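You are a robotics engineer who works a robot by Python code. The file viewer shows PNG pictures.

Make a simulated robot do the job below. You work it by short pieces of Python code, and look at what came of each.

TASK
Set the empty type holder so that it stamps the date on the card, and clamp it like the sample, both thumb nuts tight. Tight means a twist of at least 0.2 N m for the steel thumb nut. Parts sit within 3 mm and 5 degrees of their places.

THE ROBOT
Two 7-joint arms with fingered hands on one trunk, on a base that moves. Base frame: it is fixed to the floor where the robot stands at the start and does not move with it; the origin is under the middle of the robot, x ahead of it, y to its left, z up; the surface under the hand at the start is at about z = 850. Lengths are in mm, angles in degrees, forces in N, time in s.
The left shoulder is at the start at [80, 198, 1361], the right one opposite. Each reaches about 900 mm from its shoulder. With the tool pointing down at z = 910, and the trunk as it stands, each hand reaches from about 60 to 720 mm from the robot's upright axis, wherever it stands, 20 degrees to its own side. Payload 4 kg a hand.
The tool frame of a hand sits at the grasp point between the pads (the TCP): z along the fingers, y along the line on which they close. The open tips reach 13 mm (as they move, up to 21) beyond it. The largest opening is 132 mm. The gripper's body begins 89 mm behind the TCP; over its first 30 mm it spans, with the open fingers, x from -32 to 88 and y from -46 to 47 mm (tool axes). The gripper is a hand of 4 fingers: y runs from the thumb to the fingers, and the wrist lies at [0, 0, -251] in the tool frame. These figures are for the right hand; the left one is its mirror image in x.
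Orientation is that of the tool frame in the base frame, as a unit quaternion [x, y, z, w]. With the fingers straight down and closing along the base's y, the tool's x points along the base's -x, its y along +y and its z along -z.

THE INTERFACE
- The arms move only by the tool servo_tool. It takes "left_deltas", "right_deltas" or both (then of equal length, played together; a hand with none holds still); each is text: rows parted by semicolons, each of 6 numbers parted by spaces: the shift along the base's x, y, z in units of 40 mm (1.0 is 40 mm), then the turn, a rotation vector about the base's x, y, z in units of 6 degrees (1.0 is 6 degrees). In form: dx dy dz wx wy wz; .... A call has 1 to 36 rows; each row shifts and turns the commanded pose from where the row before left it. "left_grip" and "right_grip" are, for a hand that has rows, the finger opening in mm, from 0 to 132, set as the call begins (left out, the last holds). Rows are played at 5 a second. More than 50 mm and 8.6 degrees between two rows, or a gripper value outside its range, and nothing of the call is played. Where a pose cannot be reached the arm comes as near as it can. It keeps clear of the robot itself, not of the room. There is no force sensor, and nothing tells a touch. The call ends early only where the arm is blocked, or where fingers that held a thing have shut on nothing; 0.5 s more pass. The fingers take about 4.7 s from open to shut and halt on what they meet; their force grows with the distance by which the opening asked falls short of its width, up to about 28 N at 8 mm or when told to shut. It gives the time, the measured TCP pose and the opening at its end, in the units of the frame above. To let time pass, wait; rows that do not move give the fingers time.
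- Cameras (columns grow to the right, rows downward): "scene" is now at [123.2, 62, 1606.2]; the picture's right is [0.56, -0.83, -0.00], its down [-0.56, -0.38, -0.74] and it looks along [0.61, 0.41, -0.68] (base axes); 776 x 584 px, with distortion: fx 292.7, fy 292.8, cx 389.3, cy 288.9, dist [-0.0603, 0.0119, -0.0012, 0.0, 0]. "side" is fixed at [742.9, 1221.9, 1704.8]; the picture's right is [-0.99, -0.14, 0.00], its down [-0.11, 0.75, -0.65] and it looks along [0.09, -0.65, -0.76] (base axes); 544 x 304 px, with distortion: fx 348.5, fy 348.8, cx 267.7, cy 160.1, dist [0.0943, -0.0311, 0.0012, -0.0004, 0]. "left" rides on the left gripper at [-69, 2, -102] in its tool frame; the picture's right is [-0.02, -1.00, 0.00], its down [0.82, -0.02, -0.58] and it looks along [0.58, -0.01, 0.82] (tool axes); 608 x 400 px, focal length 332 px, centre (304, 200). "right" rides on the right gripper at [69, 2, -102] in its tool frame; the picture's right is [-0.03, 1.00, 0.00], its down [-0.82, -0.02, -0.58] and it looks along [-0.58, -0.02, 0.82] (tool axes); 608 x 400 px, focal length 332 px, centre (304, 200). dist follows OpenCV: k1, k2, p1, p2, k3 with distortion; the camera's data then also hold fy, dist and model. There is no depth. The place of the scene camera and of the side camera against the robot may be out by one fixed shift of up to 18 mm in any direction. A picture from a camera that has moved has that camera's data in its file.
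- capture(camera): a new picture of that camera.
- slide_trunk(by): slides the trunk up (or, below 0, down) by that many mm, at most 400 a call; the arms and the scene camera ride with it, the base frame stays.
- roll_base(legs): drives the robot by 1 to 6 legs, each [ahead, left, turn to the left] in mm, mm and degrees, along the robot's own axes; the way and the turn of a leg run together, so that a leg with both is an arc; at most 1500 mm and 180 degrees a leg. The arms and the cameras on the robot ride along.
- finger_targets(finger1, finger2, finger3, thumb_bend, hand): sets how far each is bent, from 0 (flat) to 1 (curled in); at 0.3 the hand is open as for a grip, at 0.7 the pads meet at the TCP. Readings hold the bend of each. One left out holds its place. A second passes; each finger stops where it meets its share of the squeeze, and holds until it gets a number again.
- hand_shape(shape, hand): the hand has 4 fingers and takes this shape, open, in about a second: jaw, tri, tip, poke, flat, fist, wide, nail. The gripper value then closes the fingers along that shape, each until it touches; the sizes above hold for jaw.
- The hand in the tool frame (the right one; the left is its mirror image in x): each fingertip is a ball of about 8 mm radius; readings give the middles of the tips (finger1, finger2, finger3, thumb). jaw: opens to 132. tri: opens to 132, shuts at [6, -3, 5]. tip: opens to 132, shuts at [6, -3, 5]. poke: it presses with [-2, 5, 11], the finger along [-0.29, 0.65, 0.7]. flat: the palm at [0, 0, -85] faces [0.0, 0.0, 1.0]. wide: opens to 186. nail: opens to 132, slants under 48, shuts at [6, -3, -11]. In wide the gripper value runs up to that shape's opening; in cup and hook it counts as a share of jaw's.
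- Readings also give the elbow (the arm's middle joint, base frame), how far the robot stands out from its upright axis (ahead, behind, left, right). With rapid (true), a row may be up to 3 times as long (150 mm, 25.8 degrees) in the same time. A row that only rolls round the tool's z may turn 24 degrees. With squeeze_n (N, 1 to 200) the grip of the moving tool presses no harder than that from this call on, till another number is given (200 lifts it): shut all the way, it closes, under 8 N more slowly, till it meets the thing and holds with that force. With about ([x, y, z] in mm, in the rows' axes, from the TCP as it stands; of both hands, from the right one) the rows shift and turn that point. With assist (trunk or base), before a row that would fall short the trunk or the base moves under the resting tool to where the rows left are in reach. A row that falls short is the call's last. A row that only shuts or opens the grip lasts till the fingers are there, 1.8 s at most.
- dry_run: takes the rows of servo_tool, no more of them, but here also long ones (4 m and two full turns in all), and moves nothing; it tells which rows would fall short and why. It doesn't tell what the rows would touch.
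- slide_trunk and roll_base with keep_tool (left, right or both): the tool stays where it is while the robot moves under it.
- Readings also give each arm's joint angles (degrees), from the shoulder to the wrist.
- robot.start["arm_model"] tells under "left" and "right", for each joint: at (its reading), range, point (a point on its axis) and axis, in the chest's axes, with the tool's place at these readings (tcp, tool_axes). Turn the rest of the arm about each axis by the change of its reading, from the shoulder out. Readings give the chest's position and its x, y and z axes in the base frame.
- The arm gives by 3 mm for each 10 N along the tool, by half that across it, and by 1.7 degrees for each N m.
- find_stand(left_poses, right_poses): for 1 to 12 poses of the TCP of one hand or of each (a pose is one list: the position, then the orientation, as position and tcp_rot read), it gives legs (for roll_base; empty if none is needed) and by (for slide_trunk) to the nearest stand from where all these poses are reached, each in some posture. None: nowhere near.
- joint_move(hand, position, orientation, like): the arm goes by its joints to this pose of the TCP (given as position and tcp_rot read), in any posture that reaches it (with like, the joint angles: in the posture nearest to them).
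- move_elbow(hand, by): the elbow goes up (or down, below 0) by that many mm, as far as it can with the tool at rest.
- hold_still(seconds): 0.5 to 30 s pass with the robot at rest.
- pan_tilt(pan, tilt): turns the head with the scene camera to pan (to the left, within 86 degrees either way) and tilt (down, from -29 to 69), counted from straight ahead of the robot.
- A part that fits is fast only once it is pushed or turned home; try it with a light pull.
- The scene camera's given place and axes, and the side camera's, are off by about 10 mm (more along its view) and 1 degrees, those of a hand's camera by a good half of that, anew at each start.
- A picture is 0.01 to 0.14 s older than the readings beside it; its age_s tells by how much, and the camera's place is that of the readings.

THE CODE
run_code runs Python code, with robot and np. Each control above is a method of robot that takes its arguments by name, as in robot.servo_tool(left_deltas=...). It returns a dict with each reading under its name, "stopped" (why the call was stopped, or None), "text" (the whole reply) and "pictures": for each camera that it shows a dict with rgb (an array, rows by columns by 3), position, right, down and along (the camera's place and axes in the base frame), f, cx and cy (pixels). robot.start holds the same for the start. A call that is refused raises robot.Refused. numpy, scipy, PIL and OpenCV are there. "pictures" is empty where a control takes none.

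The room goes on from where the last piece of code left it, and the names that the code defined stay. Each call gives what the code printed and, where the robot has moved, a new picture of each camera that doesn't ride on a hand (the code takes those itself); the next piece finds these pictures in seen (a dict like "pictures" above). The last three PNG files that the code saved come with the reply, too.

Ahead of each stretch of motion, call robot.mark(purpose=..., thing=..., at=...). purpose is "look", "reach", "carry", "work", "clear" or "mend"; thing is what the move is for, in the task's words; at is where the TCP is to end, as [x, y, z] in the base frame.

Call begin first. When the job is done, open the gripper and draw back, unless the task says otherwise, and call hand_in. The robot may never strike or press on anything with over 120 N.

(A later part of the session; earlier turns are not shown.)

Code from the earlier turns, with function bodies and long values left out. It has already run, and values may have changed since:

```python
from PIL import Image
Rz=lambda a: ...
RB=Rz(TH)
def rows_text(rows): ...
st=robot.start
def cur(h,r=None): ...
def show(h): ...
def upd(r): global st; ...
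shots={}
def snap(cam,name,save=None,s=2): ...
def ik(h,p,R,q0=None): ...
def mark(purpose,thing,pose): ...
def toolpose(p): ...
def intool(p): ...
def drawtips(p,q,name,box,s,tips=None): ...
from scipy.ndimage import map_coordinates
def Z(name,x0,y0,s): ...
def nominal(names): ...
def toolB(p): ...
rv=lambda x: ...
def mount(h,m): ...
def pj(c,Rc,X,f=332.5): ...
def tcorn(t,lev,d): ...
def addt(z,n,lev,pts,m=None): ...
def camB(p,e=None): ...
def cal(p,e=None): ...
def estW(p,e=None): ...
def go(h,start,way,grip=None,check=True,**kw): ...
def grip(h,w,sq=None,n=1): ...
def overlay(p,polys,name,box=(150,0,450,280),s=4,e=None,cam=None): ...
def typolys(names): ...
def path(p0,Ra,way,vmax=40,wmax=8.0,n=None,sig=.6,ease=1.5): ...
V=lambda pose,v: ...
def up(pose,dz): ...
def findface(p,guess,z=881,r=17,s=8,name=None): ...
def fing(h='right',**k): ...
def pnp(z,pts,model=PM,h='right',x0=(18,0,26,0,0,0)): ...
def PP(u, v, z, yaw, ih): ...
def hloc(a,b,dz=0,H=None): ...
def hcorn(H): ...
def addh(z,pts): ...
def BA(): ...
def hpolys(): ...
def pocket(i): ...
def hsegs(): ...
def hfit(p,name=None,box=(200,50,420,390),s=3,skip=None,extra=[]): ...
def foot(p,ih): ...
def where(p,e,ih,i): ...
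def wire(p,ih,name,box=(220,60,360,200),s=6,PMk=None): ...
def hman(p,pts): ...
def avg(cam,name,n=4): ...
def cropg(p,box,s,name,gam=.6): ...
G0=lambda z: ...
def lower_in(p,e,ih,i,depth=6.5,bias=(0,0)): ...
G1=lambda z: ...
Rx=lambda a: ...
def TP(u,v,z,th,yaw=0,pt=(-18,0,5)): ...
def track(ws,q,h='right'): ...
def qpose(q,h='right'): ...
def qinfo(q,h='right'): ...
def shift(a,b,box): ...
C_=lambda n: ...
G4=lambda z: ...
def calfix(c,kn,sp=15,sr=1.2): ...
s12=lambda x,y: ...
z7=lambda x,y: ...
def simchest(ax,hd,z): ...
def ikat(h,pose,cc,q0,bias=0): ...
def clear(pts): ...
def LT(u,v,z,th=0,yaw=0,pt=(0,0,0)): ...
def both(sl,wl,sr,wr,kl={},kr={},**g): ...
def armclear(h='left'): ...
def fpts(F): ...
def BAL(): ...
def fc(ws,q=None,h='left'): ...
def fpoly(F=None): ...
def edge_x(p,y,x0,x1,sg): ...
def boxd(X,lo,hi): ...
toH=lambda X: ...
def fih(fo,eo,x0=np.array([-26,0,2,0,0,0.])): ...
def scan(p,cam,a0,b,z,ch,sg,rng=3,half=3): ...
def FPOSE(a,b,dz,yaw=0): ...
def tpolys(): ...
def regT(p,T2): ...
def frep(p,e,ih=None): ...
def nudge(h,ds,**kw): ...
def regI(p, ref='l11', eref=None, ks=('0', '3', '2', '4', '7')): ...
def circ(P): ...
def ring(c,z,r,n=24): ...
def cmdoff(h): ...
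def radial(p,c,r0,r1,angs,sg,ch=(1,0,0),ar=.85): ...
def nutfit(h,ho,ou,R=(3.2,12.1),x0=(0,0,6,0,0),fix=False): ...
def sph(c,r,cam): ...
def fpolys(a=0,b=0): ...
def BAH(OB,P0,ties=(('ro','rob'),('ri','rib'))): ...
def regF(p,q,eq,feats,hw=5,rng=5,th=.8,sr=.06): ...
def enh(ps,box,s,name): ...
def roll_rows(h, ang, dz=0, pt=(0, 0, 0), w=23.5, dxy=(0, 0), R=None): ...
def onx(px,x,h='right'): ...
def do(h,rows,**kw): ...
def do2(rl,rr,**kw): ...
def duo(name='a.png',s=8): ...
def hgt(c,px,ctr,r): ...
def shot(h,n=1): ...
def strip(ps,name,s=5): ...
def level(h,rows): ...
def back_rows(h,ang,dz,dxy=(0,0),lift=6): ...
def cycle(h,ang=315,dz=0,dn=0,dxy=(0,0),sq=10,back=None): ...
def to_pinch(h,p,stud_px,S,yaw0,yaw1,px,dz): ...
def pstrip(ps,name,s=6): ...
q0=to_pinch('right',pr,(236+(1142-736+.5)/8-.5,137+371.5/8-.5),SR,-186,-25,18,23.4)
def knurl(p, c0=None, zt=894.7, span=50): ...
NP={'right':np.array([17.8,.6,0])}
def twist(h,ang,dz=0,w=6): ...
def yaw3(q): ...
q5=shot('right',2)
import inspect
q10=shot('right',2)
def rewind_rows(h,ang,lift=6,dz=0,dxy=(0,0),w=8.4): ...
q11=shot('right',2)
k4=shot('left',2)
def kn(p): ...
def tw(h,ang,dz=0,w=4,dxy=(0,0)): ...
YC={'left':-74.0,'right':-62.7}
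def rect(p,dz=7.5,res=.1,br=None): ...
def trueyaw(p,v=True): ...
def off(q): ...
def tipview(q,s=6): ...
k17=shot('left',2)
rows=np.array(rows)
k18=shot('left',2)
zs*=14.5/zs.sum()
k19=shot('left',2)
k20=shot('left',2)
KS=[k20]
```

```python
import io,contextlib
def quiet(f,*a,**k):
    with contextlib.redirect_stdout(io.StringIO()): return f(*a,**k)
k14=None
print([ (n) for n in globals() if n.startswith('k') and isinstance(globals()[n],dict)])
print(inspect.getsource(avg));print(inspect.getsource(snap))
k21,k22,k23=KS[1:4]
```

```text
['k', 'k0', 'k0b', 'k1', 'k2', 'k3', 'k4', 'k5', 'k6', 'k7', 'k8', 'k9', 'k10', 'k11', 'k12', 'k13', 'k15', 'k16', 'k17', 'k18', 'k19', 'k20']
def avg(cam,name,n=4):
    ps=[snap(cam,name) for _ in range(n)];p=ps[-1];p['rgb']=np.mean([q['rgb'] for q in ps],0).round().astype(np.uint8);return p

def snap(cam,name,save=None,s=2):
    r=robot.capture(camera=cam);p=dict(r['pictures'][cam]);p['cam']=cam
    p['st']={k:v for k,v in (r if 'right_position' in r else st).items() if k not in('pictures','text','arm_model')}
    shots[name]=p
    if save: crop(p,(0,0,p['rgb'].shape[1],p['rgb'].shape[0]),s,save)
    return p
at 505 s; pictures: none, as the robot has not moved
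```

```python
k14=[p for n,p in shots.items() if isinstance(p,dict) and p.get('cam')=='left' and abs(p['st']['clock']-486.7)<.15][-1]
def balls(q):
    # fingertip centres (tool x,y) of the pinching pair from their outlines against the nut
    h=q['cam'];t,R=toolB(q);cam=camB(q);g=q['rgb'].astype(float);out=[]
    F=np.array(q['st'][h+'_fingertips'])
    for f,sg in ((F[0],1),(F[3],-1)):
        best=(-1,)
        an=np.radians(np.arange(-50,51,4))
        for x in np.arange(f[0]-2,f[0]+2,.1):
            for y in np.arange(f[1]-2.4,f[1]+2.4,.1):
                X=t+R@[x,y,3.9];d=X-cam[0];d/=np.linalg.norm(d);e1=-sg*R[:,1];e1=e1-d*(e1@d);e1/=np.linalg.norm(e1);e2=np.cross(d,e1)
                U=np.outer(np.cos(an),e1)+np.outer(np.sin(an),e2);a=pj(*cam,X+8.3*U);b=pj(*cam,X+7.5*U)
                s=np.sqrt(np.abs(map_coordinates(g[...,1],[a[:,1],a[:,0]],order=1)-map_coordinates(g[...,1],[b[:,1],b[:,0]],order=1))).mean()
                if s>best[0]: best=(s,x,y)
        out.append(best[1:])
    return np.array(out)
DATA=[]
for n,c,na in [('k4',-62,0),('k5',-62,0),('k6',-74,0),('k7',-81,0),('k8',-88,-3),('k9',-97,-3.7),('k10',-97,-3.7),('k12',-97,-3.9),('k13',-104,-4.2),('k14',-110,-4.2),('k15',-115,-4.2),('k16',-120,-4.2),('k17',-120,-4),('k19',-62,-4),('k20',-62,-4),('k21',-69,-4.5),('k22',-76,-8.3),('k23',-83,-8.3),
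               ('q5',-95.75,0),('q6',-95.75,0),('q7',-104.75,-4.3),('q8',-113.75,-12.2),('q9',-124.75,-20),('q10',-124.75,-20),('q12',-62.75,-20.3),('q13',-62.75,-20.3),('q14',-72.75,-21),('q15',-81.75,-21.5),('q16',-90.75,-21.9),('q17',-98.75,-24.4),('q18',-106.75,-25.1),('q20',-106.75,-25.3)]:
    q=globals()[n];h=q['cam'];d=quiet(off,q);y=quiet(yaw3,q);pin=q['st'][h+'_gripper_width']<22
    b=balls(q) if pin else np.zeros((2,2));rel=b-d[:2];rho=np.linalg.norm(rel,axis=1)
    lead=np.degrees(np.array([np.arctan2(-rel[0,0],rel[0,1]),np.arctan2(rel[1,0],-rel[1,1])]))
    ph=(-(y-na)+lead)
    DATA.append(dict(n=n,h=h,d=d,y=y,lag=y-c,b=b,rho=rho,lead=lead,ph=ph,pin=pin,tilt=q['st']['chest axes'][2][:2]))
    print('%-4s yaw %7.1f lag %5.2f nut %s tilt %s'%(n,y,y-c,np.round(d,1).tolist(),[int(round(1e4*v)) for v in q['st']['chest axes'][2][:2]]),*(('balls',np.round(b,1).tolist(),'rho',np.round(rho,1).tolist(),'lead',np.round(lead).tolist(),'ph',np.round(ph%30).tolist()) if pin else ()))
```

```text
k4   yaw   -62.0 lag -0.01 nut [-18.4, 0.2, 5.2] tilt [13, 2]
k5   yaw   -61.9 lag  0.11 nut [-17.5, 0.7, 4.0] tilt [2, 0] balls [[-17.6, 18.6], [-17.7, -16.6]] rho [17.9, 17.3] lead [0.0, -1.0] ph [2.0, 1.0]
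k6   yaw   -74.1 lag -0.05 nut [-15.6, 1.0, 3.3] tilt [9, -3] balls [[-18.0, 18.3], [-19.5, -16.0]] rho [17.5, 17.5] lead [8.0, -13.0] ph [22.0, 1.0]
k7   yaw   -80.8 lag  0.22 nut [-14.2, 0.8, 4.2] tilt [7, -9] balls [[-18.0, 17.9], [-19.1, -16.2]] rho [17.5, 17.7] lead [12.0, -16.0] ph [3.0, 5.0]
k8   yaw   -87.7 lag  0.27 nut [-14.4, 0.5, 3.6] tilt [6, -16] balls [[-18.1, 17.6], [-19.5, -16.4]] rho [17.5, 17.7] lead [12.0, -17.0] ph [7.0, 8.0]
k9   yaw   -97.1 lag -0.13 nut [-10.9, 0.1, 3.5] tilt [13, -24] balls [[-18.1, 15.8], [-19.3, -15.3]] rho [17.3, 17.5] lead [25.0, -29.0] ph [28.0, 5.0]
k10  yaw   -97.2 lag -0.21 nut [-17.3, 1.0, 4.2] tilt [11, 3]
k12  yaw   -97.1 lag -0.15 nut [-18.7, 0.7, 4.4] tilt [8, 2] balls [[-17.6, 18.1], [-18.3, -17.0]] rho [17.4, 17.7] lead [-4.0, 1.0] ph [30.0, 4.0]
k13  yaw  -103.9 lag  0.06 nut [-19.4, 0.4, 4.4] tilt [4, 5] balls [[-17.6, 17.9], [-18.9, -17.3]] rho [17.6, 17.7] lead [-6.0, 2.0] ph [4.0, 11.0]
k14  yaw  -109.7 lag  0.26 nut [-21.5, 0.1, 3.5] tilt [8, 15] balls [[-17.4, 17.5], [-18.1, -17.1]] rho [17.9, 17.5] lead [-13.0, 11.0] ph [2.0, 27.0]
k15  yaw  -114.6 lag  0.37 nut [-21.9, 0.2, 3.9] tilt [15, 16] balls [[-17.6, 17.6], [-18.1, -17.0]] rho [17.9, 17.6] lead [-14.0, 12.0] ph [7.0, 3.0]
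k16  yaw  -119.6 lag  0.35 nut [-19.8, 0.5, 4.3] tilt [15, 8] balls [[-17.6, 17.7], [-18.0, -17.0]] rho [17.4, 17.6] lead [-7.0, 6.0] ph [18.0, 1.0]
k17  yaw  -119.8 lag  0.19 nut [-19.5, 0.5, 4.7] tilt [16, 4]
k19  yaw   -62.1 lag -0.15 nut [-18.3, 0.9, 5.7] tilt [13, 3]
k20  yaw   -62.3 lag -0.35 nut [-17.7, 1.1, 4.6] tilt [0, 0] balls [[-17.9, 18.7], [-17.7, -16.1]] rho [17.6, 17.2] lead [0.0, 0.0] ph [29.0, 29.0]
k21  yaw   -68.5 lag  0.48 nut [-18.1, 1.0, 4.4] tilt [-1, -2] balls [[-18.4, 18.6], [-19.5, -16.4]] rho [17.6, 17.5] lead [1.0, -5.0] ph [5.0, 29.0]
k22  yaw   -75.5 lag  0.48 nut [-18.3, 0.9, 4.6] tilt [0, 0] balls [[-17.6, 18.6], [-19.3, -16.4]] rho [17.7, 17.3] lead [-2.0, -3.0] ph [5.0, 4.0]
k23  yaw   -82.8 lag  0.18 nut [-15.2, 0.9, 4.0] tilt [8, -7] balls [[-18.6, 17.9], [-19.8, -15.8]] rho [17.4, 17.3] lead [11.0, -15.0] ph [26.0, 29.0]
q5   yaw   -95.9 lag -0.10 nut [17.7, -1.2, 6.4] tilt [14, 3]
q6   yaw   -95.7 lag  0.01 nut [18.2, -0.8, 4.3] tilt [10, 5] balls [[17.9, 17.3], [17.5, -17.9]] rho [18.1, 17.2] lead [1.0, -2.0] ph [7.0, 3.0]
q7   yaw  -104.1 lag  0.61 nut [18.0, -0.6, 4.3] tilt [7, 5] balls [[17.8, 17.3], [16.5, -18.0]] rho [17.9, 17.5] lead [1.0, -5.0] ph [11.0, 5.0]
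q8   yaw  -113.3 lag  0.44 nut [17.9, -0.2, 4.0] tilt [8, 6] balls [[17.9, 17.4], [16.3, -17.8]] rho [17.6, 17.7] lead [-0.0, -5.0] ph [11.0, 6.0]
q9   yaw  -124.2 lag  0.59 nut [18.6, -0.4, 4.0] tilt [7, 4] balls [[18.0, 17.4], [16.5, -18.1]] rho [17.8, 17.9] lead [2.0, -7.0] ph [16.0, 7.0]
q10  yaw  -124.7 lag  0.02 nut [19.0, 0.3, 4.7] tilt [14, 3]
q12  yaw   -62.6 lag  0.15 nut [17.5, 1.4, 5.2] tilt [11, 3]
q13  yaw   -62.7 lag  0.01 nut [16.2, 0.6, 4.5] tilt [4, 9] balls [[17.7, 18.5], [18.5, -16.8]] rho [17.9, 17.6] lead [-5.0, 8.0] ph [7.0, 20.0]
q14  yaw   -72.7 lag  0.01 nut [17.3, 0.8, 3.7] tilt [8, 7] balls [[17.6, 18.5], [17.1, -17.0]] rho [17.7, 17.8] lead [-1.0, -1.0] ph [21.0, 21.0]
q15  yaw   -81.5 lag  0.25 nut [18.1, 0.9, 3.6] tilt [7, 4] balls [[17.6, 18.3], [16.3, -17.0]] rho [17.4, 18.0] lead [2.0, -6.0] ph [2.0, 24.0]
q16  yaw   -90.0 lag  0.77 nut [18.3, 0.6, 3.7] tilt [10, 3] balls [[17.6, 18.3], [16.5, -17.1]] rho [17.8, 17.7] lead [2.0, -6.0] ph [10.0, 2.0]
q17  yaw   -98.0 lag  0.78 nut [19.0, -0.1, 3.3] tilt [10, 0] balls [[18.5, 18.3], [16.4, -17.5]] rho [18.4, 17.6] lead [1.0, -8.0] ph [15.0, 5.0]
q18  yaw  -106.4 lag  0.38 nut [22.4, -0.2, 3.4] tilt [4, -10] balls [[17.3, 17.1], [16.8, -17.0]] rho [18.1, 17.7] lead [16.0, -18.0] ph [8.0, 3.0]
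q20  yaw  -106.8 lag -0.06 nut [18.0, -0.1, 3.5] tilt [14, 4]
at 505 s; pictures: none, as the robot has not moved
```

```python
OFF={'left':np.zeros(3),'right':np.zeros(3)}
def rep(q,na=None):
    h=q['cam'];d=quiet(off,q);y=quiet(yaw3,q);b=balls(q);rel=b-d[:2]
    lead=np.degrees(np.array([np.arctan2(-rel[0,0],rel[0,1]),np.arctan2(rel[1,0],-rel[1,1])]))
    print('yaw %.1f lag %.2f knurl %.1f nut %s tilt %s'%(y,y-YC[h],quiet(kn,q),np.round(d,1).tolist(),[int(round(1e4*v)) for v in q['st']['chest axes'][2][:2]]),'balls',np.round(b,1).tolist(),'rho',np.round(np.linalg.norm(rel,axis=1),1).tolist(),'lead',np.round(lead).tolist(),'cmd-meas',np.round(quiet(cmdoff,h),1).tolist());return d
def tw2(h,ang,sh=(0,0,0),w=4):
    R=cur(h)[1];sh=np.array(sh,float);rows=np.array(roll_rows(h,ang,0,np.array(NP[h])-OFF[h],w=w) if ang else [[0.]*6]*3)
    rows[:,:3]+=(R@sh)/40/len(rows);OFF[h]=OFF[h]+sh;YC[h]+=ang
    quiet(do,h,rows.tolist());print(st['stopped'],end=' ');q=shot(h,2);return q,rep(q)
k24,d=tw2('left',-3,(-1,-4.4,0))
pstrip([k23,k24],'s.png',4)
```

```text
None yaw -85.4 lag 0.58 knurl 11.3 nut [-14.8, 2.2, 4.3] tilt [23, -6] balls [[-18.3, 19.2], [-18.4, -15.0]] rho [17.4, 17.6] lead [12.0, -12.0] cmd-meas [-4.1, 2.3, -3.9]
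at 506 s; pictures: scene, side, s.png
```

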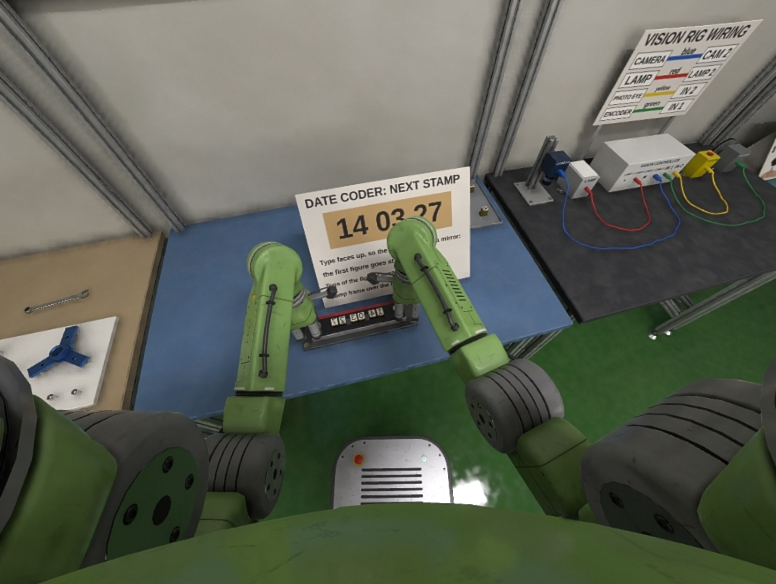

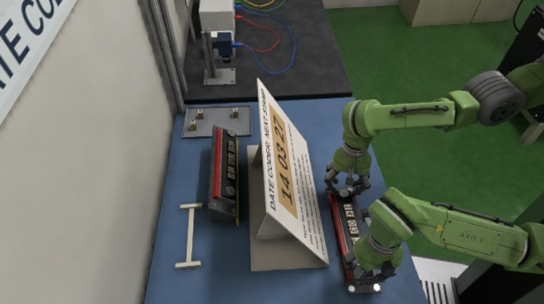

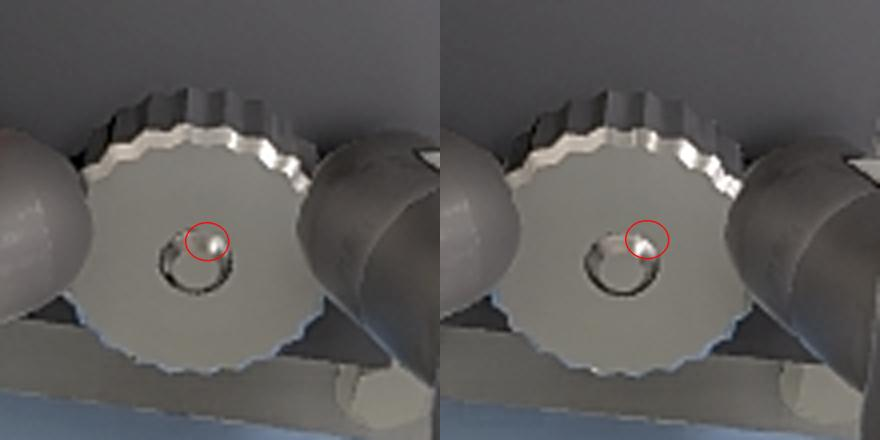

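```python
KS2=[k24]
for i in range(3):
    k,d=tw2('left',-5,(0,-1.0 if i<2 else 0,0));KS2.append(k)
    if d[0]>-13 or d[0]<-22 or d[2]>6.5 or st['stopped']: break
pstrip(KS2,'s.png',4)
```

```text
None yaw -90.1 lag 0.87 knurl 12.1 nut [-13.8, 2.5, 4.6] tilt [23, -5] balls [[-18.5, 19.5], [-19.4, -14.3]] rho [17.6, 17.8] lead [16.0, -18.0] cmd-meas [-4.0, 2.9, -3.9]
None yaw -95.4 lag 0.57 knurl 11.6 nut [-16.1, 3.1, 4.1] tilt [19, 0] balls [[-18.6, 20.3], [-17.4, -14.2]] rho [17.4, 17.4] lead [8.0, -4.0] cmd-meas [-5.0, 0.1, -3.7]
None yaw -100.2 lag 0.77 knurl 11.2 nut [-17.0, 3.2, 4.3] tilt [21, 2] balls [[-18.4, 20.5], [-18.2, -14.2]] rho [17.3, 17.5] lead [5.0, -4.0] cmd-meas [-3.4, 0.4, -3.4]
at 510 s; pictures: scene, side, s.png
```

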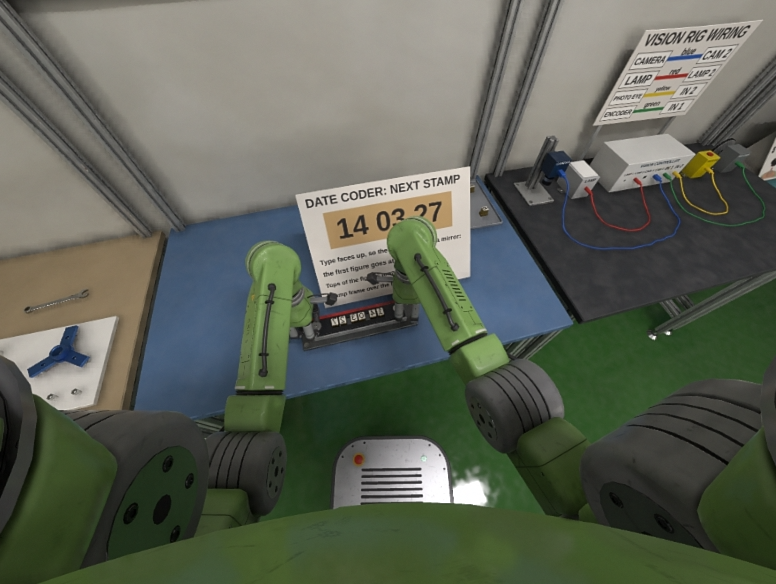

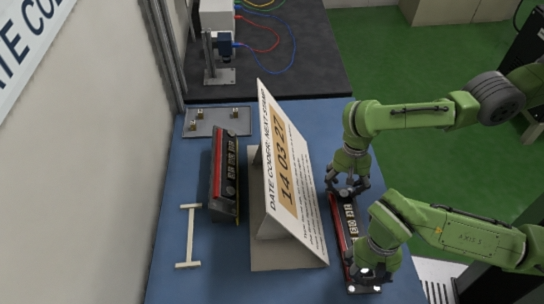

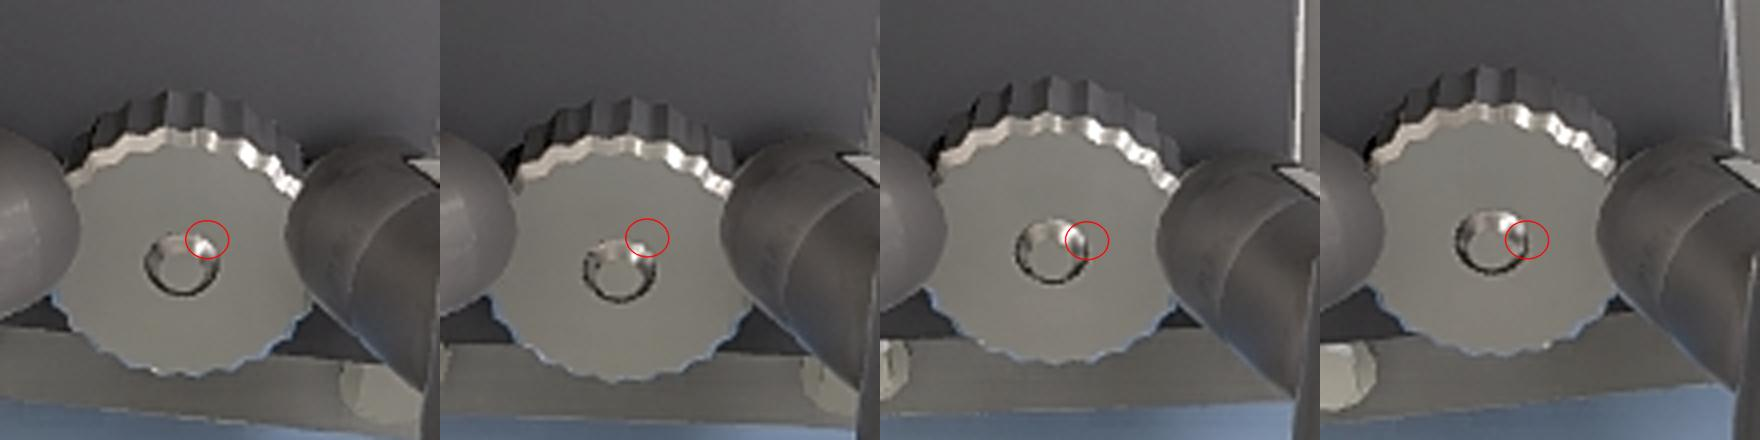

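```python
KS3=[KS2[-1]]
for i in range(4):
    k,d=tw2('left',-5);KS3.append(k)
    if d[0]>-15 or d[0]<-21.5 or d[2]>6.5 or st['stopped']: break
pstrip(KS3[-4:],'s.png',4)
```

```text
None yaw -105.5 lag 0.49 knurl 12.1 nut [-14.5, 3.8, 4.3] tilt [20, -5] balls [[-18.6, 20.5], [-18.6, -13.4]] rho [17.2, 17.7] lead [14.0, -13.0] cmd-meas [-1.8, 3.3, -2.9]
at 511 s; pictures: scene, side, s.png
```

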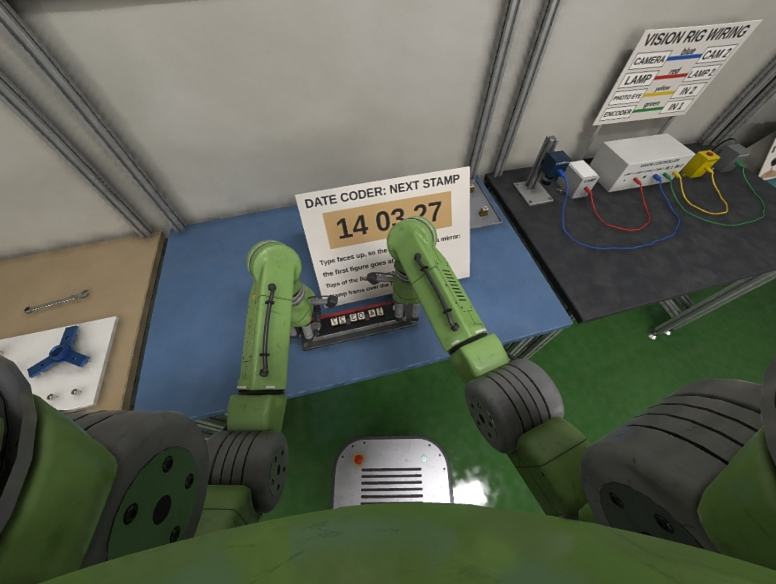

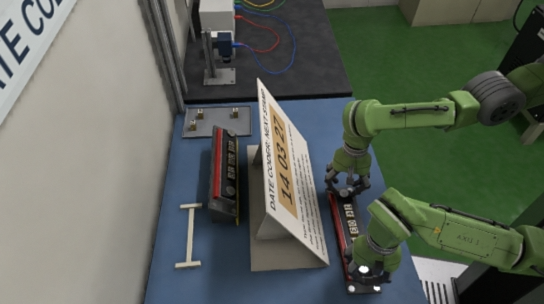

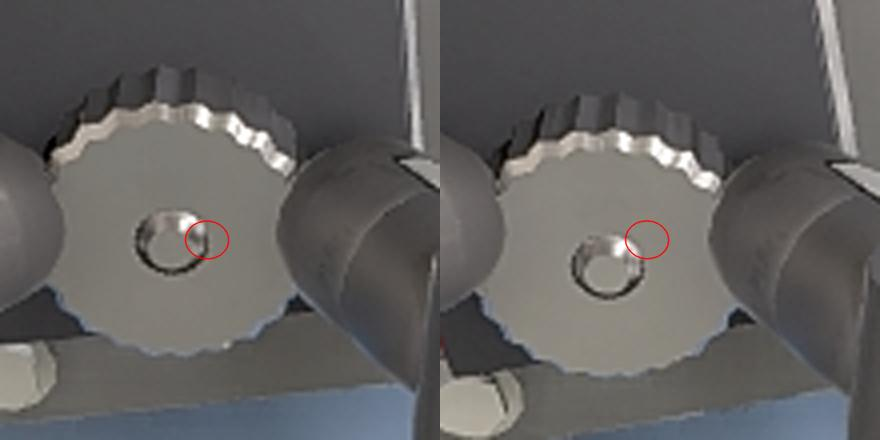

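```python
def brisk(h,n=3,a=-8.4):
    R=cur(h)[1];pt=np.array(NP[h],float);o=OFF[h].copy();rows=[]
    for i in range(n):
        R2=Rz(a)@R;o2=OFF[h]*max(0,1-(i+1)/2);d=R@(pt-o)-R2@(pt-o2);rows.append([*(d/40),0,0,a/6]);R=R2;o=o2
    t=robot.dry_run(**{h+'_deltas':rows_text(rows)})['text'];assert t.startswith('every'),t
    OFF[h]=np.zeros(3);YC[h]+=n*a;do(h,rows);q=shot(h,2);rep(q);return q
k29=brisk('left')
pstrip([KS3[-1],k29],'s.png',4)
```

```text
left B [162.3 676.3 897.5] yaw -131.0 z-axis [-0.006, -0.002, -1.0] w 13.1 q [-0.2, -35.8, 76.3, 64.6, 49.7, -133.6, 22.6] t 512.2 stop None
yaw -131.0 lag 0.20 knurl 12.8 nut [-10.4, 0.3, 3.3] tilt [-5, -25] balls [[-18.1, 15.4], [-20.1, -13.9]] rho [17.0, 17.2] lead [27.0, -34.0] cmd-meas [4.6, 6.0, -1.5]
at 512 s; pictures: scene, side, s.png
```

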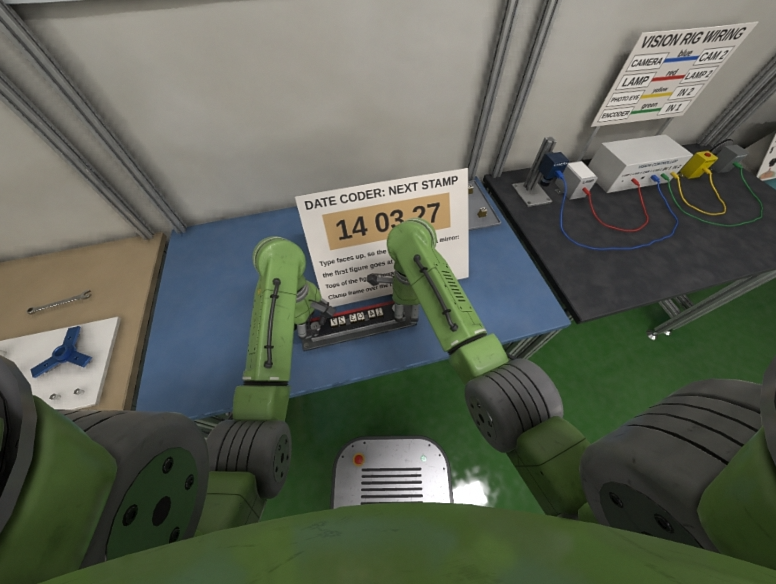

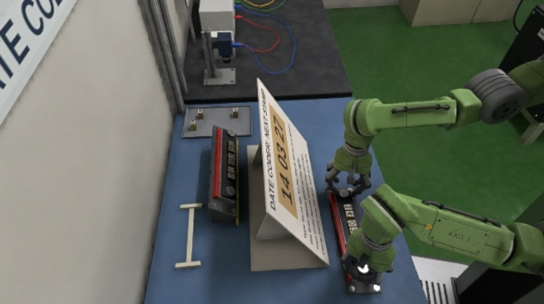

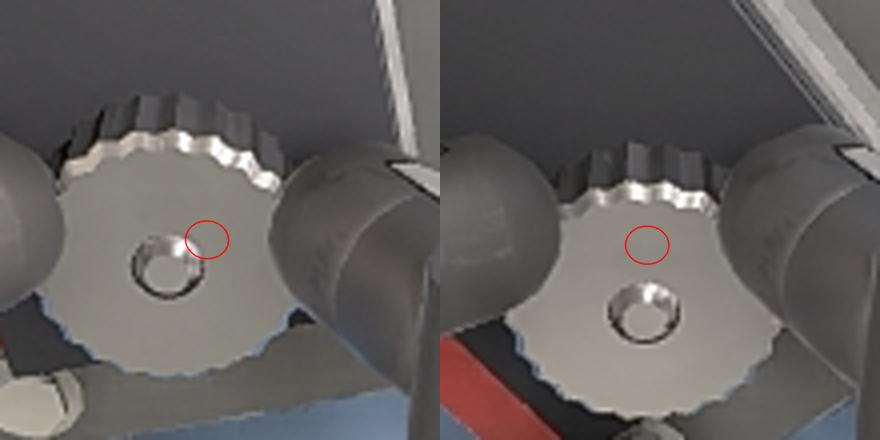

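```python
mark('clear','left thumb nut',cur('left'))
nudge('left',[(0,0,2.2),(0,0,2.2)],left_grip=36)
grip('left',36)
k30=shot('left',3);kn(k30);knurl(k30);off(k30);yaw3(k30);cmdoff('left');print(toH(toolB(k30)[0]),YC)
q22=shot('right',3);kn(q22);off(q22);yaw3(q22);cmdoff('right')
Image.fromarray(np.vstack([k30['rgb'],q22['rgb']]).astype(np.uint8)).resize((912,1200),Image.LANCZOS).save('a.png')
pstrip([k4,k19,k17,k30],'s.png',5);pstrip([q0,q5,q11,q22],'s2.png',5)
```

```text
left B [167.2 682.  901.6] yaw -131.3 z-axis [-0.003, 0.001, -1.0] w 38.9 q [0.3, -35.8, 76.7, 64.7, 49.6, -134.0, 22.0] t 513.3 stop None
w 36.9 [[-18.0, 25.9, 5.0], [18.0, 26.5, 5.1], [18.0, -26.3, 4.8], [-17.3, -25.9, 5.2]] t 513.8 None
centre [ -0.8 105.4] amp 0.25 phase 13.0 rms 0.13 yaw -131.43
centre [ -0.8 105.4] amp 0.24 phase 12.8 rms 0.15 yaw -131.43
nut in tool [-17.81, 0.56, 5.99]
yaw [-131.48, -131.39, -131.42] mean -131.43
commanded - measured [-0.7  0.3 -1. ]
[ 10.4 119.3  23.2] {'left': -131.2, 'right': -106.6}
centre [  -0.3 -106.5] amp 0.22 phase 4.1 rms 0.06 yaw -106.78
nut in tool [18.04, 0.33, 3.68]
yaw [-106.79, -106.77, -106.76] mean -106.77
commanded - measured [ 1.  -0.1  0. ]
at 514 s; pictures: scene, side, a.png
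```

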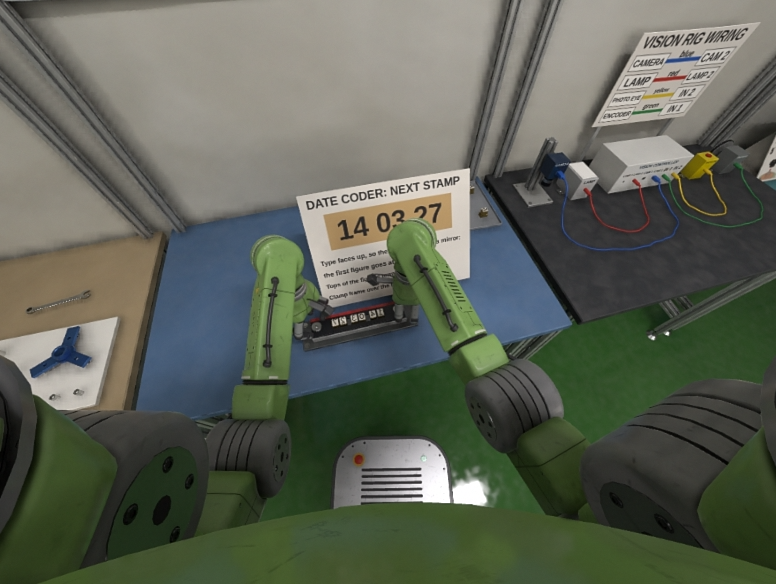

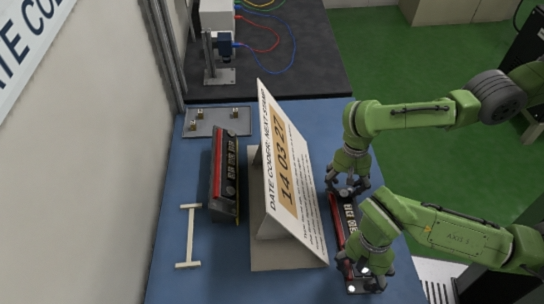

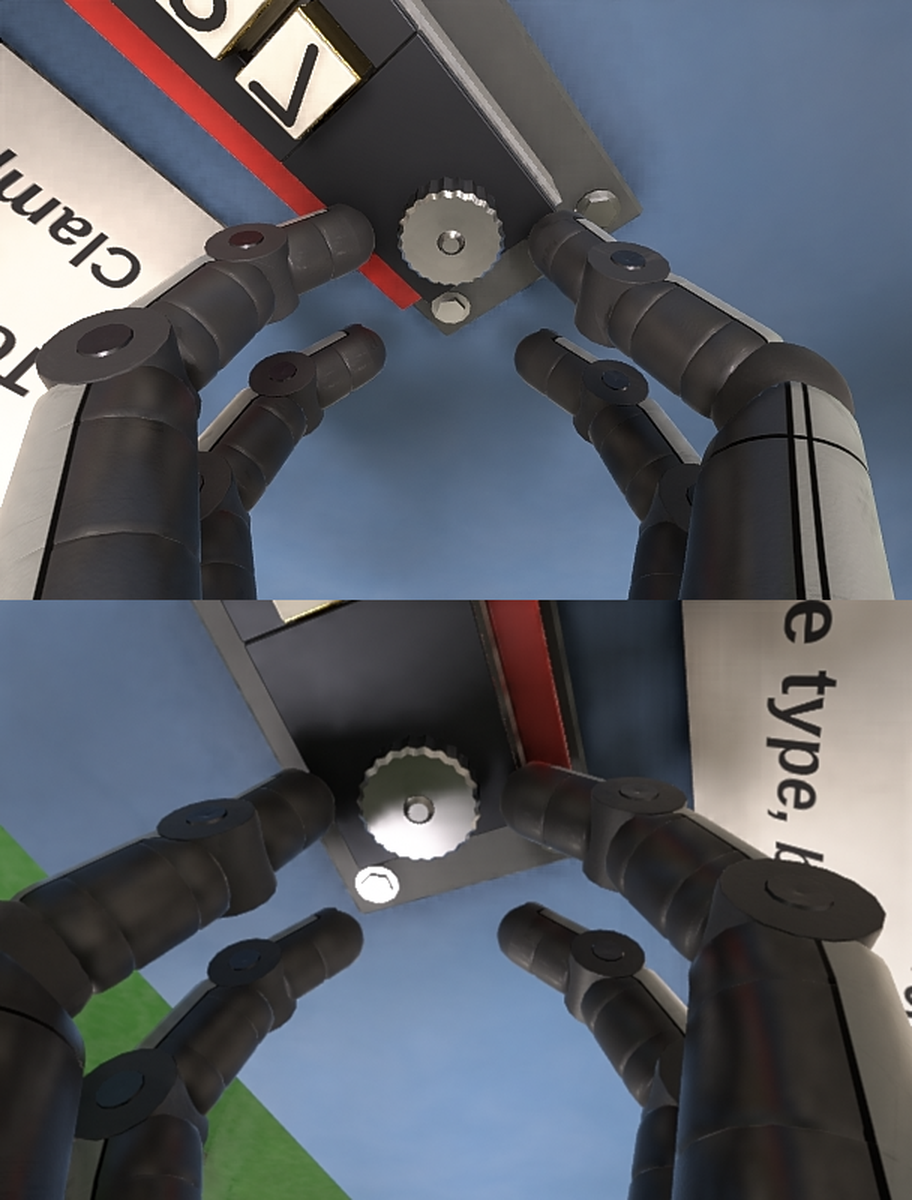

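```python
def away(h,dv):
    steps=[(0,0,3),(0,0,7),(0,0,12),(-2,.02,17),(-7,.08,20),(-13,.15,19),(-18,.22,15),(-19,.23,10),(-15,.18,5),(-8,.09,2),(-3,.03,.5)]
    rows=[[*(RB@np.array([a,b*dv,z])/40),0,0,0] for a,b,z in steps]
    t=robot.dry_run(**{h+'_deltas':rows_text(rows)})['text'];print(t);assert t.startswith('every')
    return rows
rl,rr=away('left',40),away('right',-40)
for h,rows in (('left',rl),('right',rr)):
    mark('clear',h+' thumb nut',(cur(h)[0]+40*np.array(rows)[:,:3].sum(0),))
    do(h,rows)
    if st['stopped']: break
k31=shot('left',3);q23=shot('right',3)
Image.fromarray(np.vstack([k31['rgb'],q23['rgb']]).astype(np.uint8)).resize((1216,1600),Image.LANCZOS).save('a.png')
sc=np.mean([robot.capture(camera='scene')['pictures']['scene']['rgb'] for _ in range(8)],0).round().astype(np.uint8)
Image.fromarray(sc[150:370,270:510]).resize((1440,1320),Image.LANCZOS).save('b.png')
sd=np.mean([robot.capture(camera='side')['pictures']['side']['rgb'] for _ in range(8)],0).round().astype(np.uint8)
Image.fromarray(sd[70:304,150:420]).resize((1350,1170),Image.LANCZOS).save('c.png')
```

```text
every row is in reach
left fingertips at the last pose, as now bent (base frame): [[504.0, 853.0, 1006.0], [521.0, 884.0, 1006.0], [476.0, 909.0, 1006.0], [458.0, 878.0, 1006.0]]
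every row is in reach
right fingertips at the last pose, as now bent (base frame): [[569.0, 579.0, 1004.0], [566.0, 543.0, 1004.0], [516.0, 547.0, 1003.0], [518.0, 584.0, 1004.0]]
left B [  82.2  721.9 1011.5] yaw -131.3 z-axis [0.005, -0.003, -1.0] w 36.9 q [4.6, -65.2, 95.4, 88.0, 73.3, -162.9, 41.1] t 516.3 stop None
right B [  62.6  399.3 1009. ] yaw -106.8 z-axis [0.002, 0.004, -1.0] w 34.9 q [-17.4, -44.2, 96.1, 66.0, 73.3, -162.7, 93.5] t 519.0 stop None
at 519 s; pictures: scene, side, a.png, b.png, c.png
```

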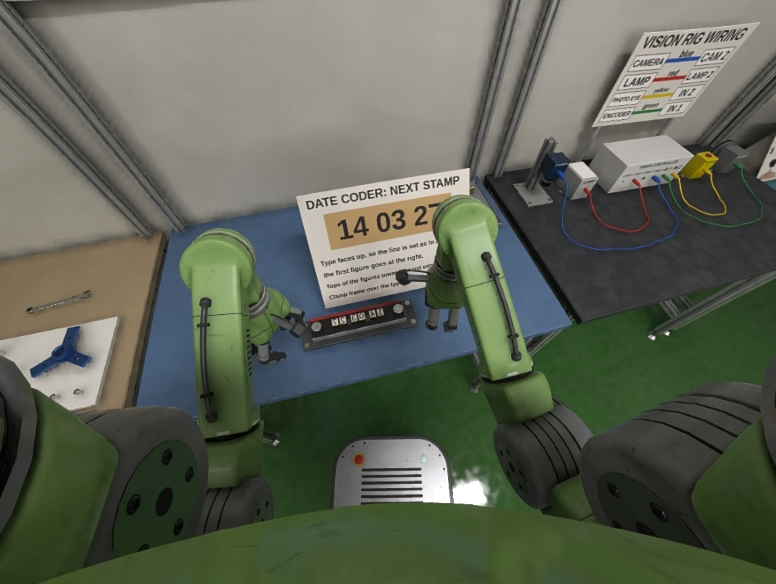

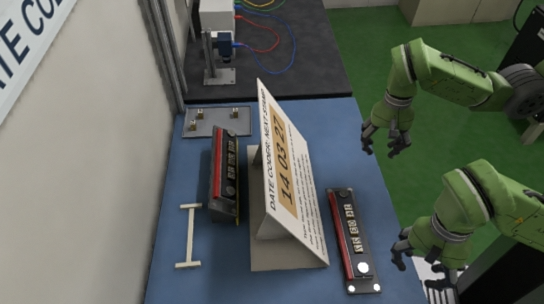

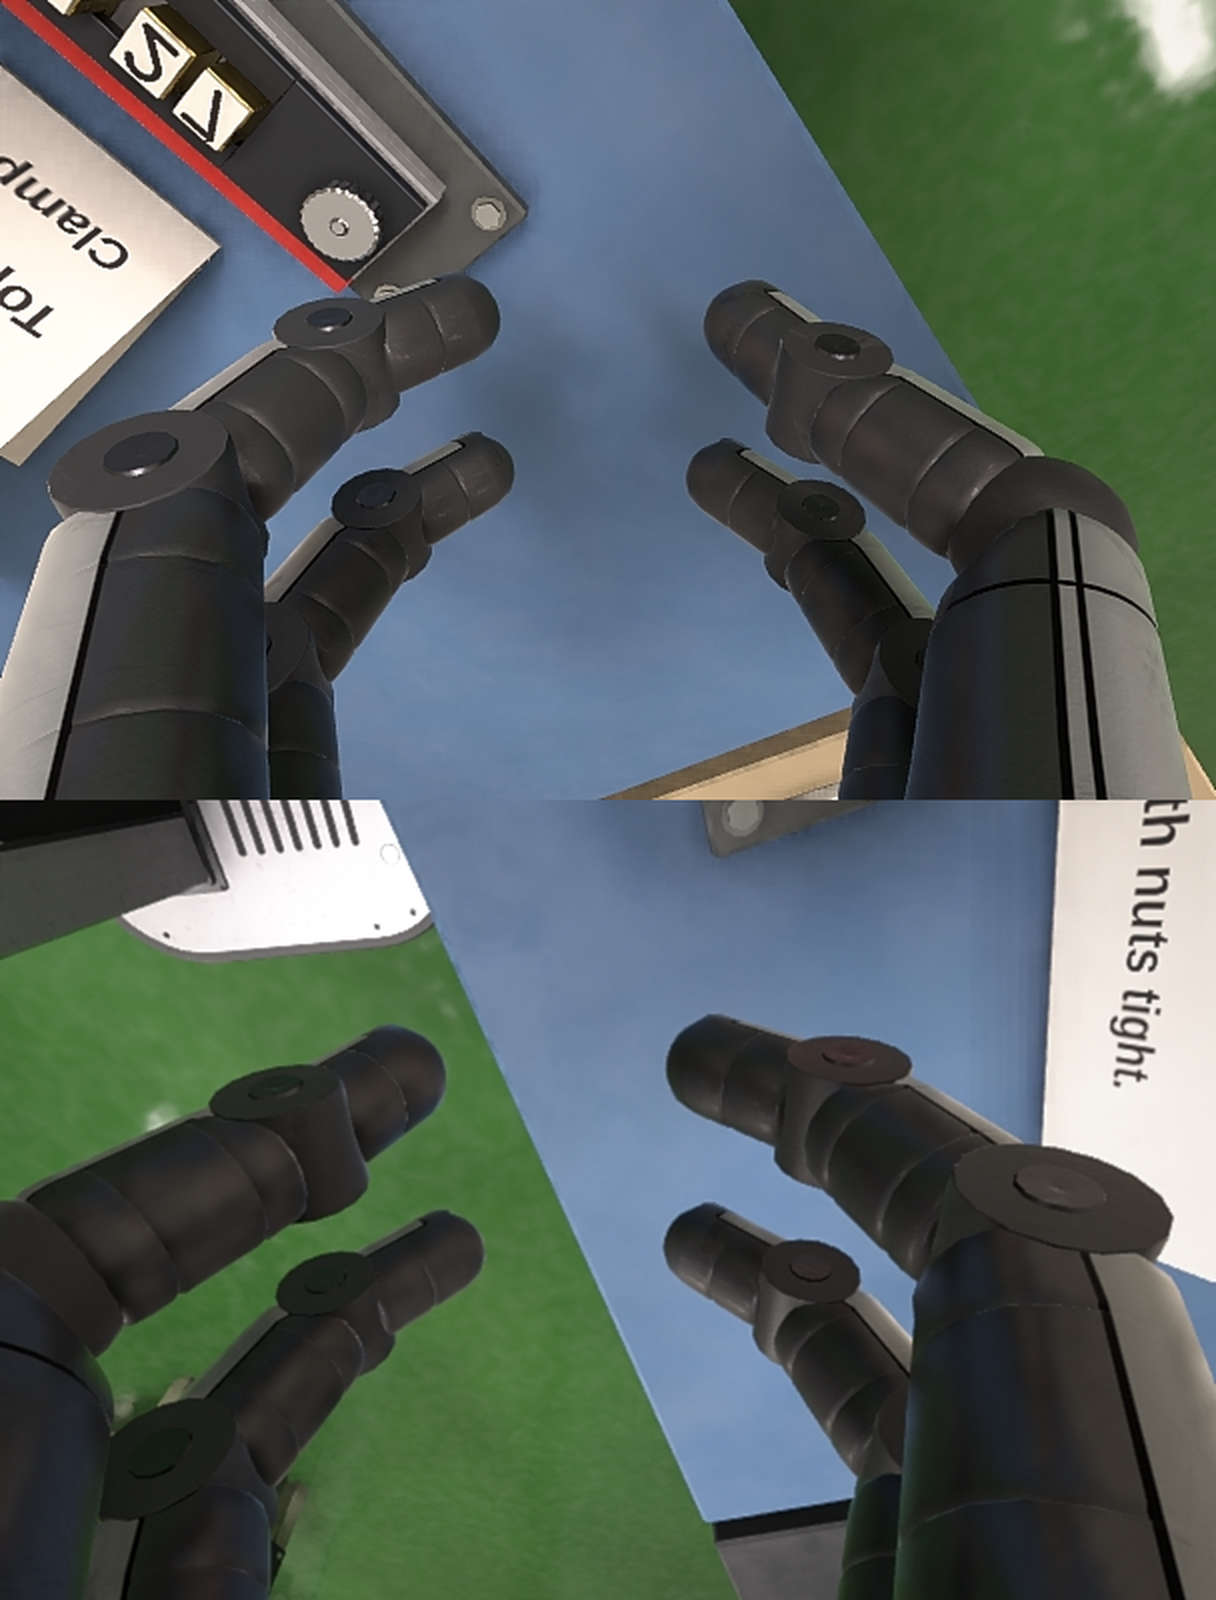

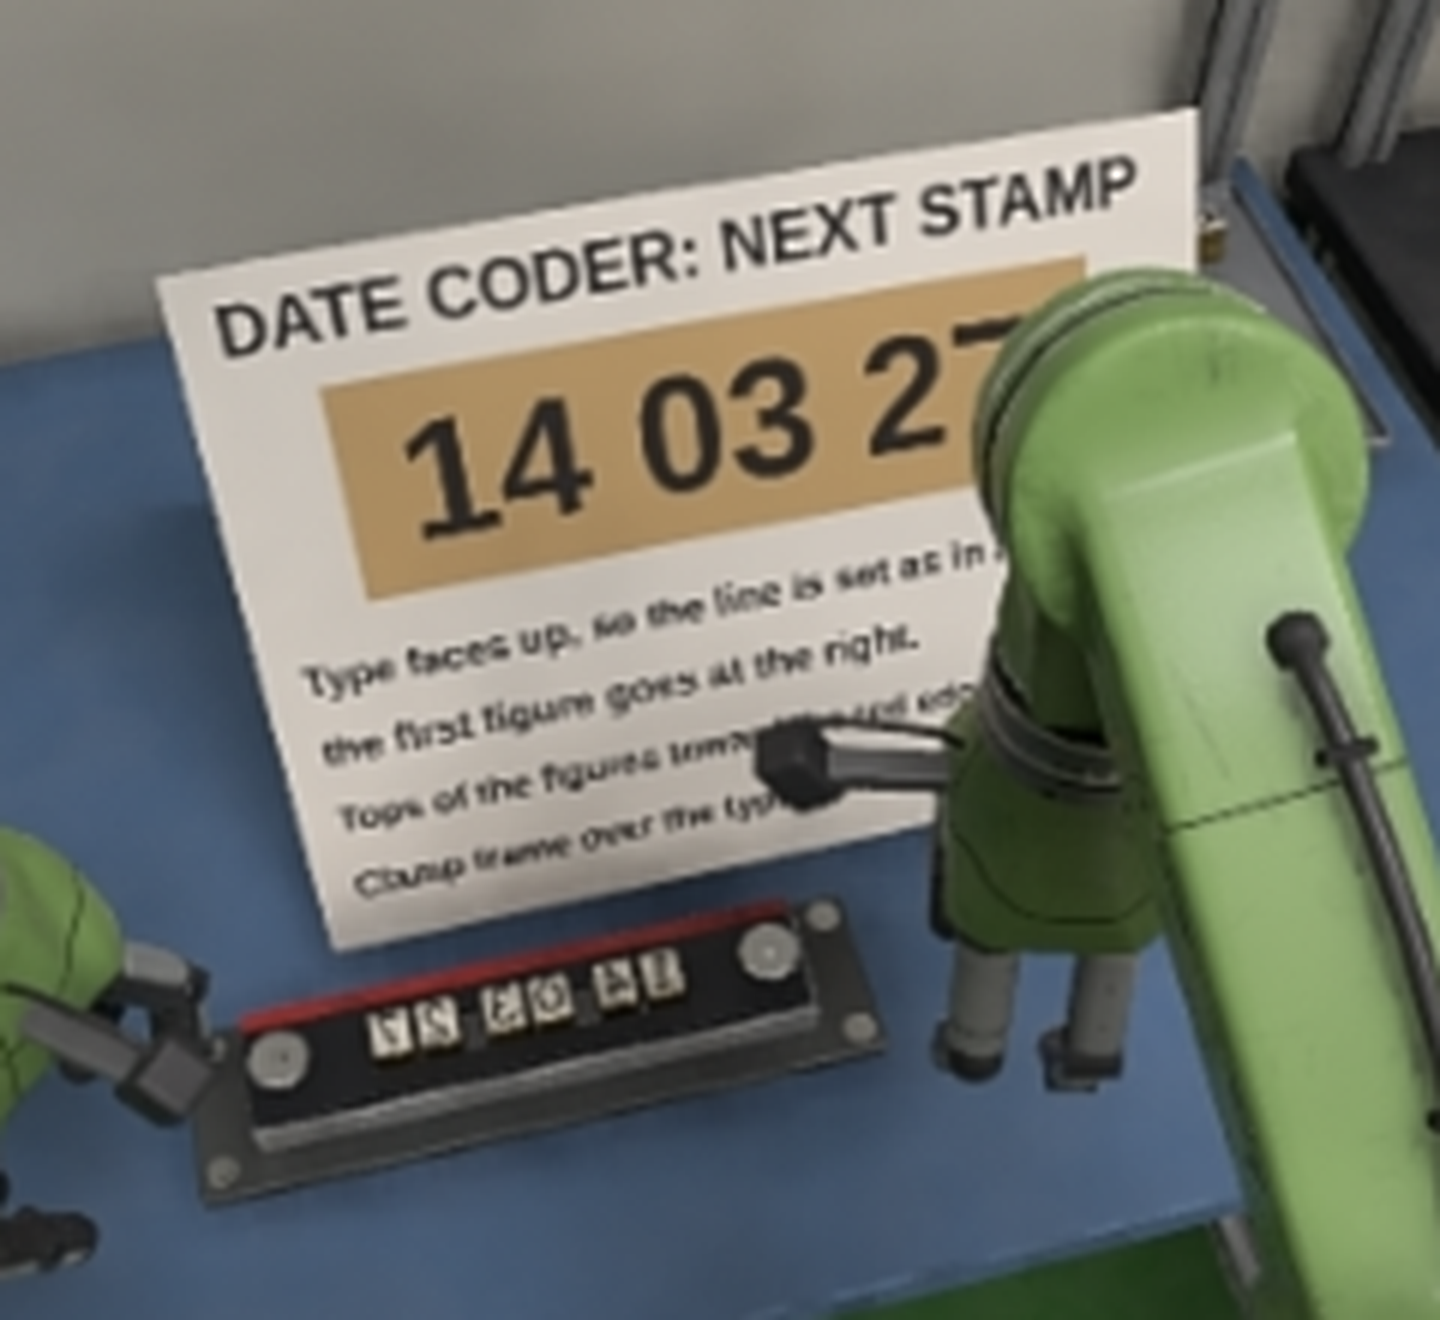

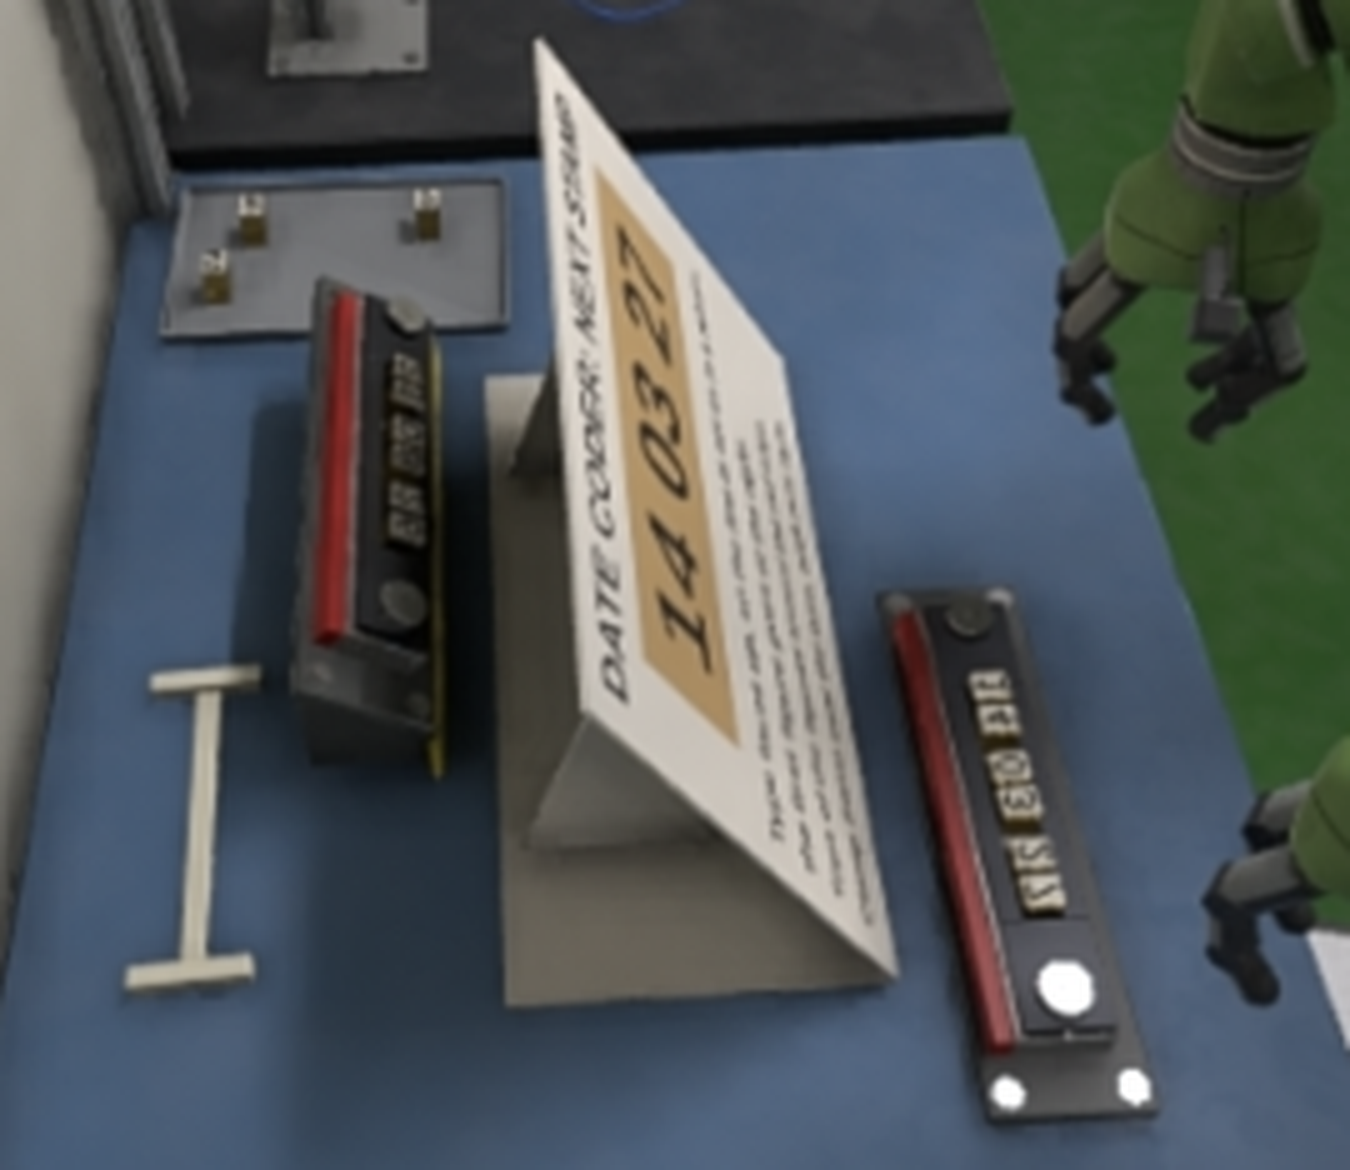

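```python
overlay(k31,tpolys()+fpolys(),'a.png',(0,0,280,170),5)
overlay(k30,tpolys()+fpolys(),'b.png',(60,0,440,230),4)
overlay(q10,tpolys()+fpolys(),'c.png',(60,0,440,230),4)
```

```text
at 519 s; pictures: a.png, b.png, c.png
```

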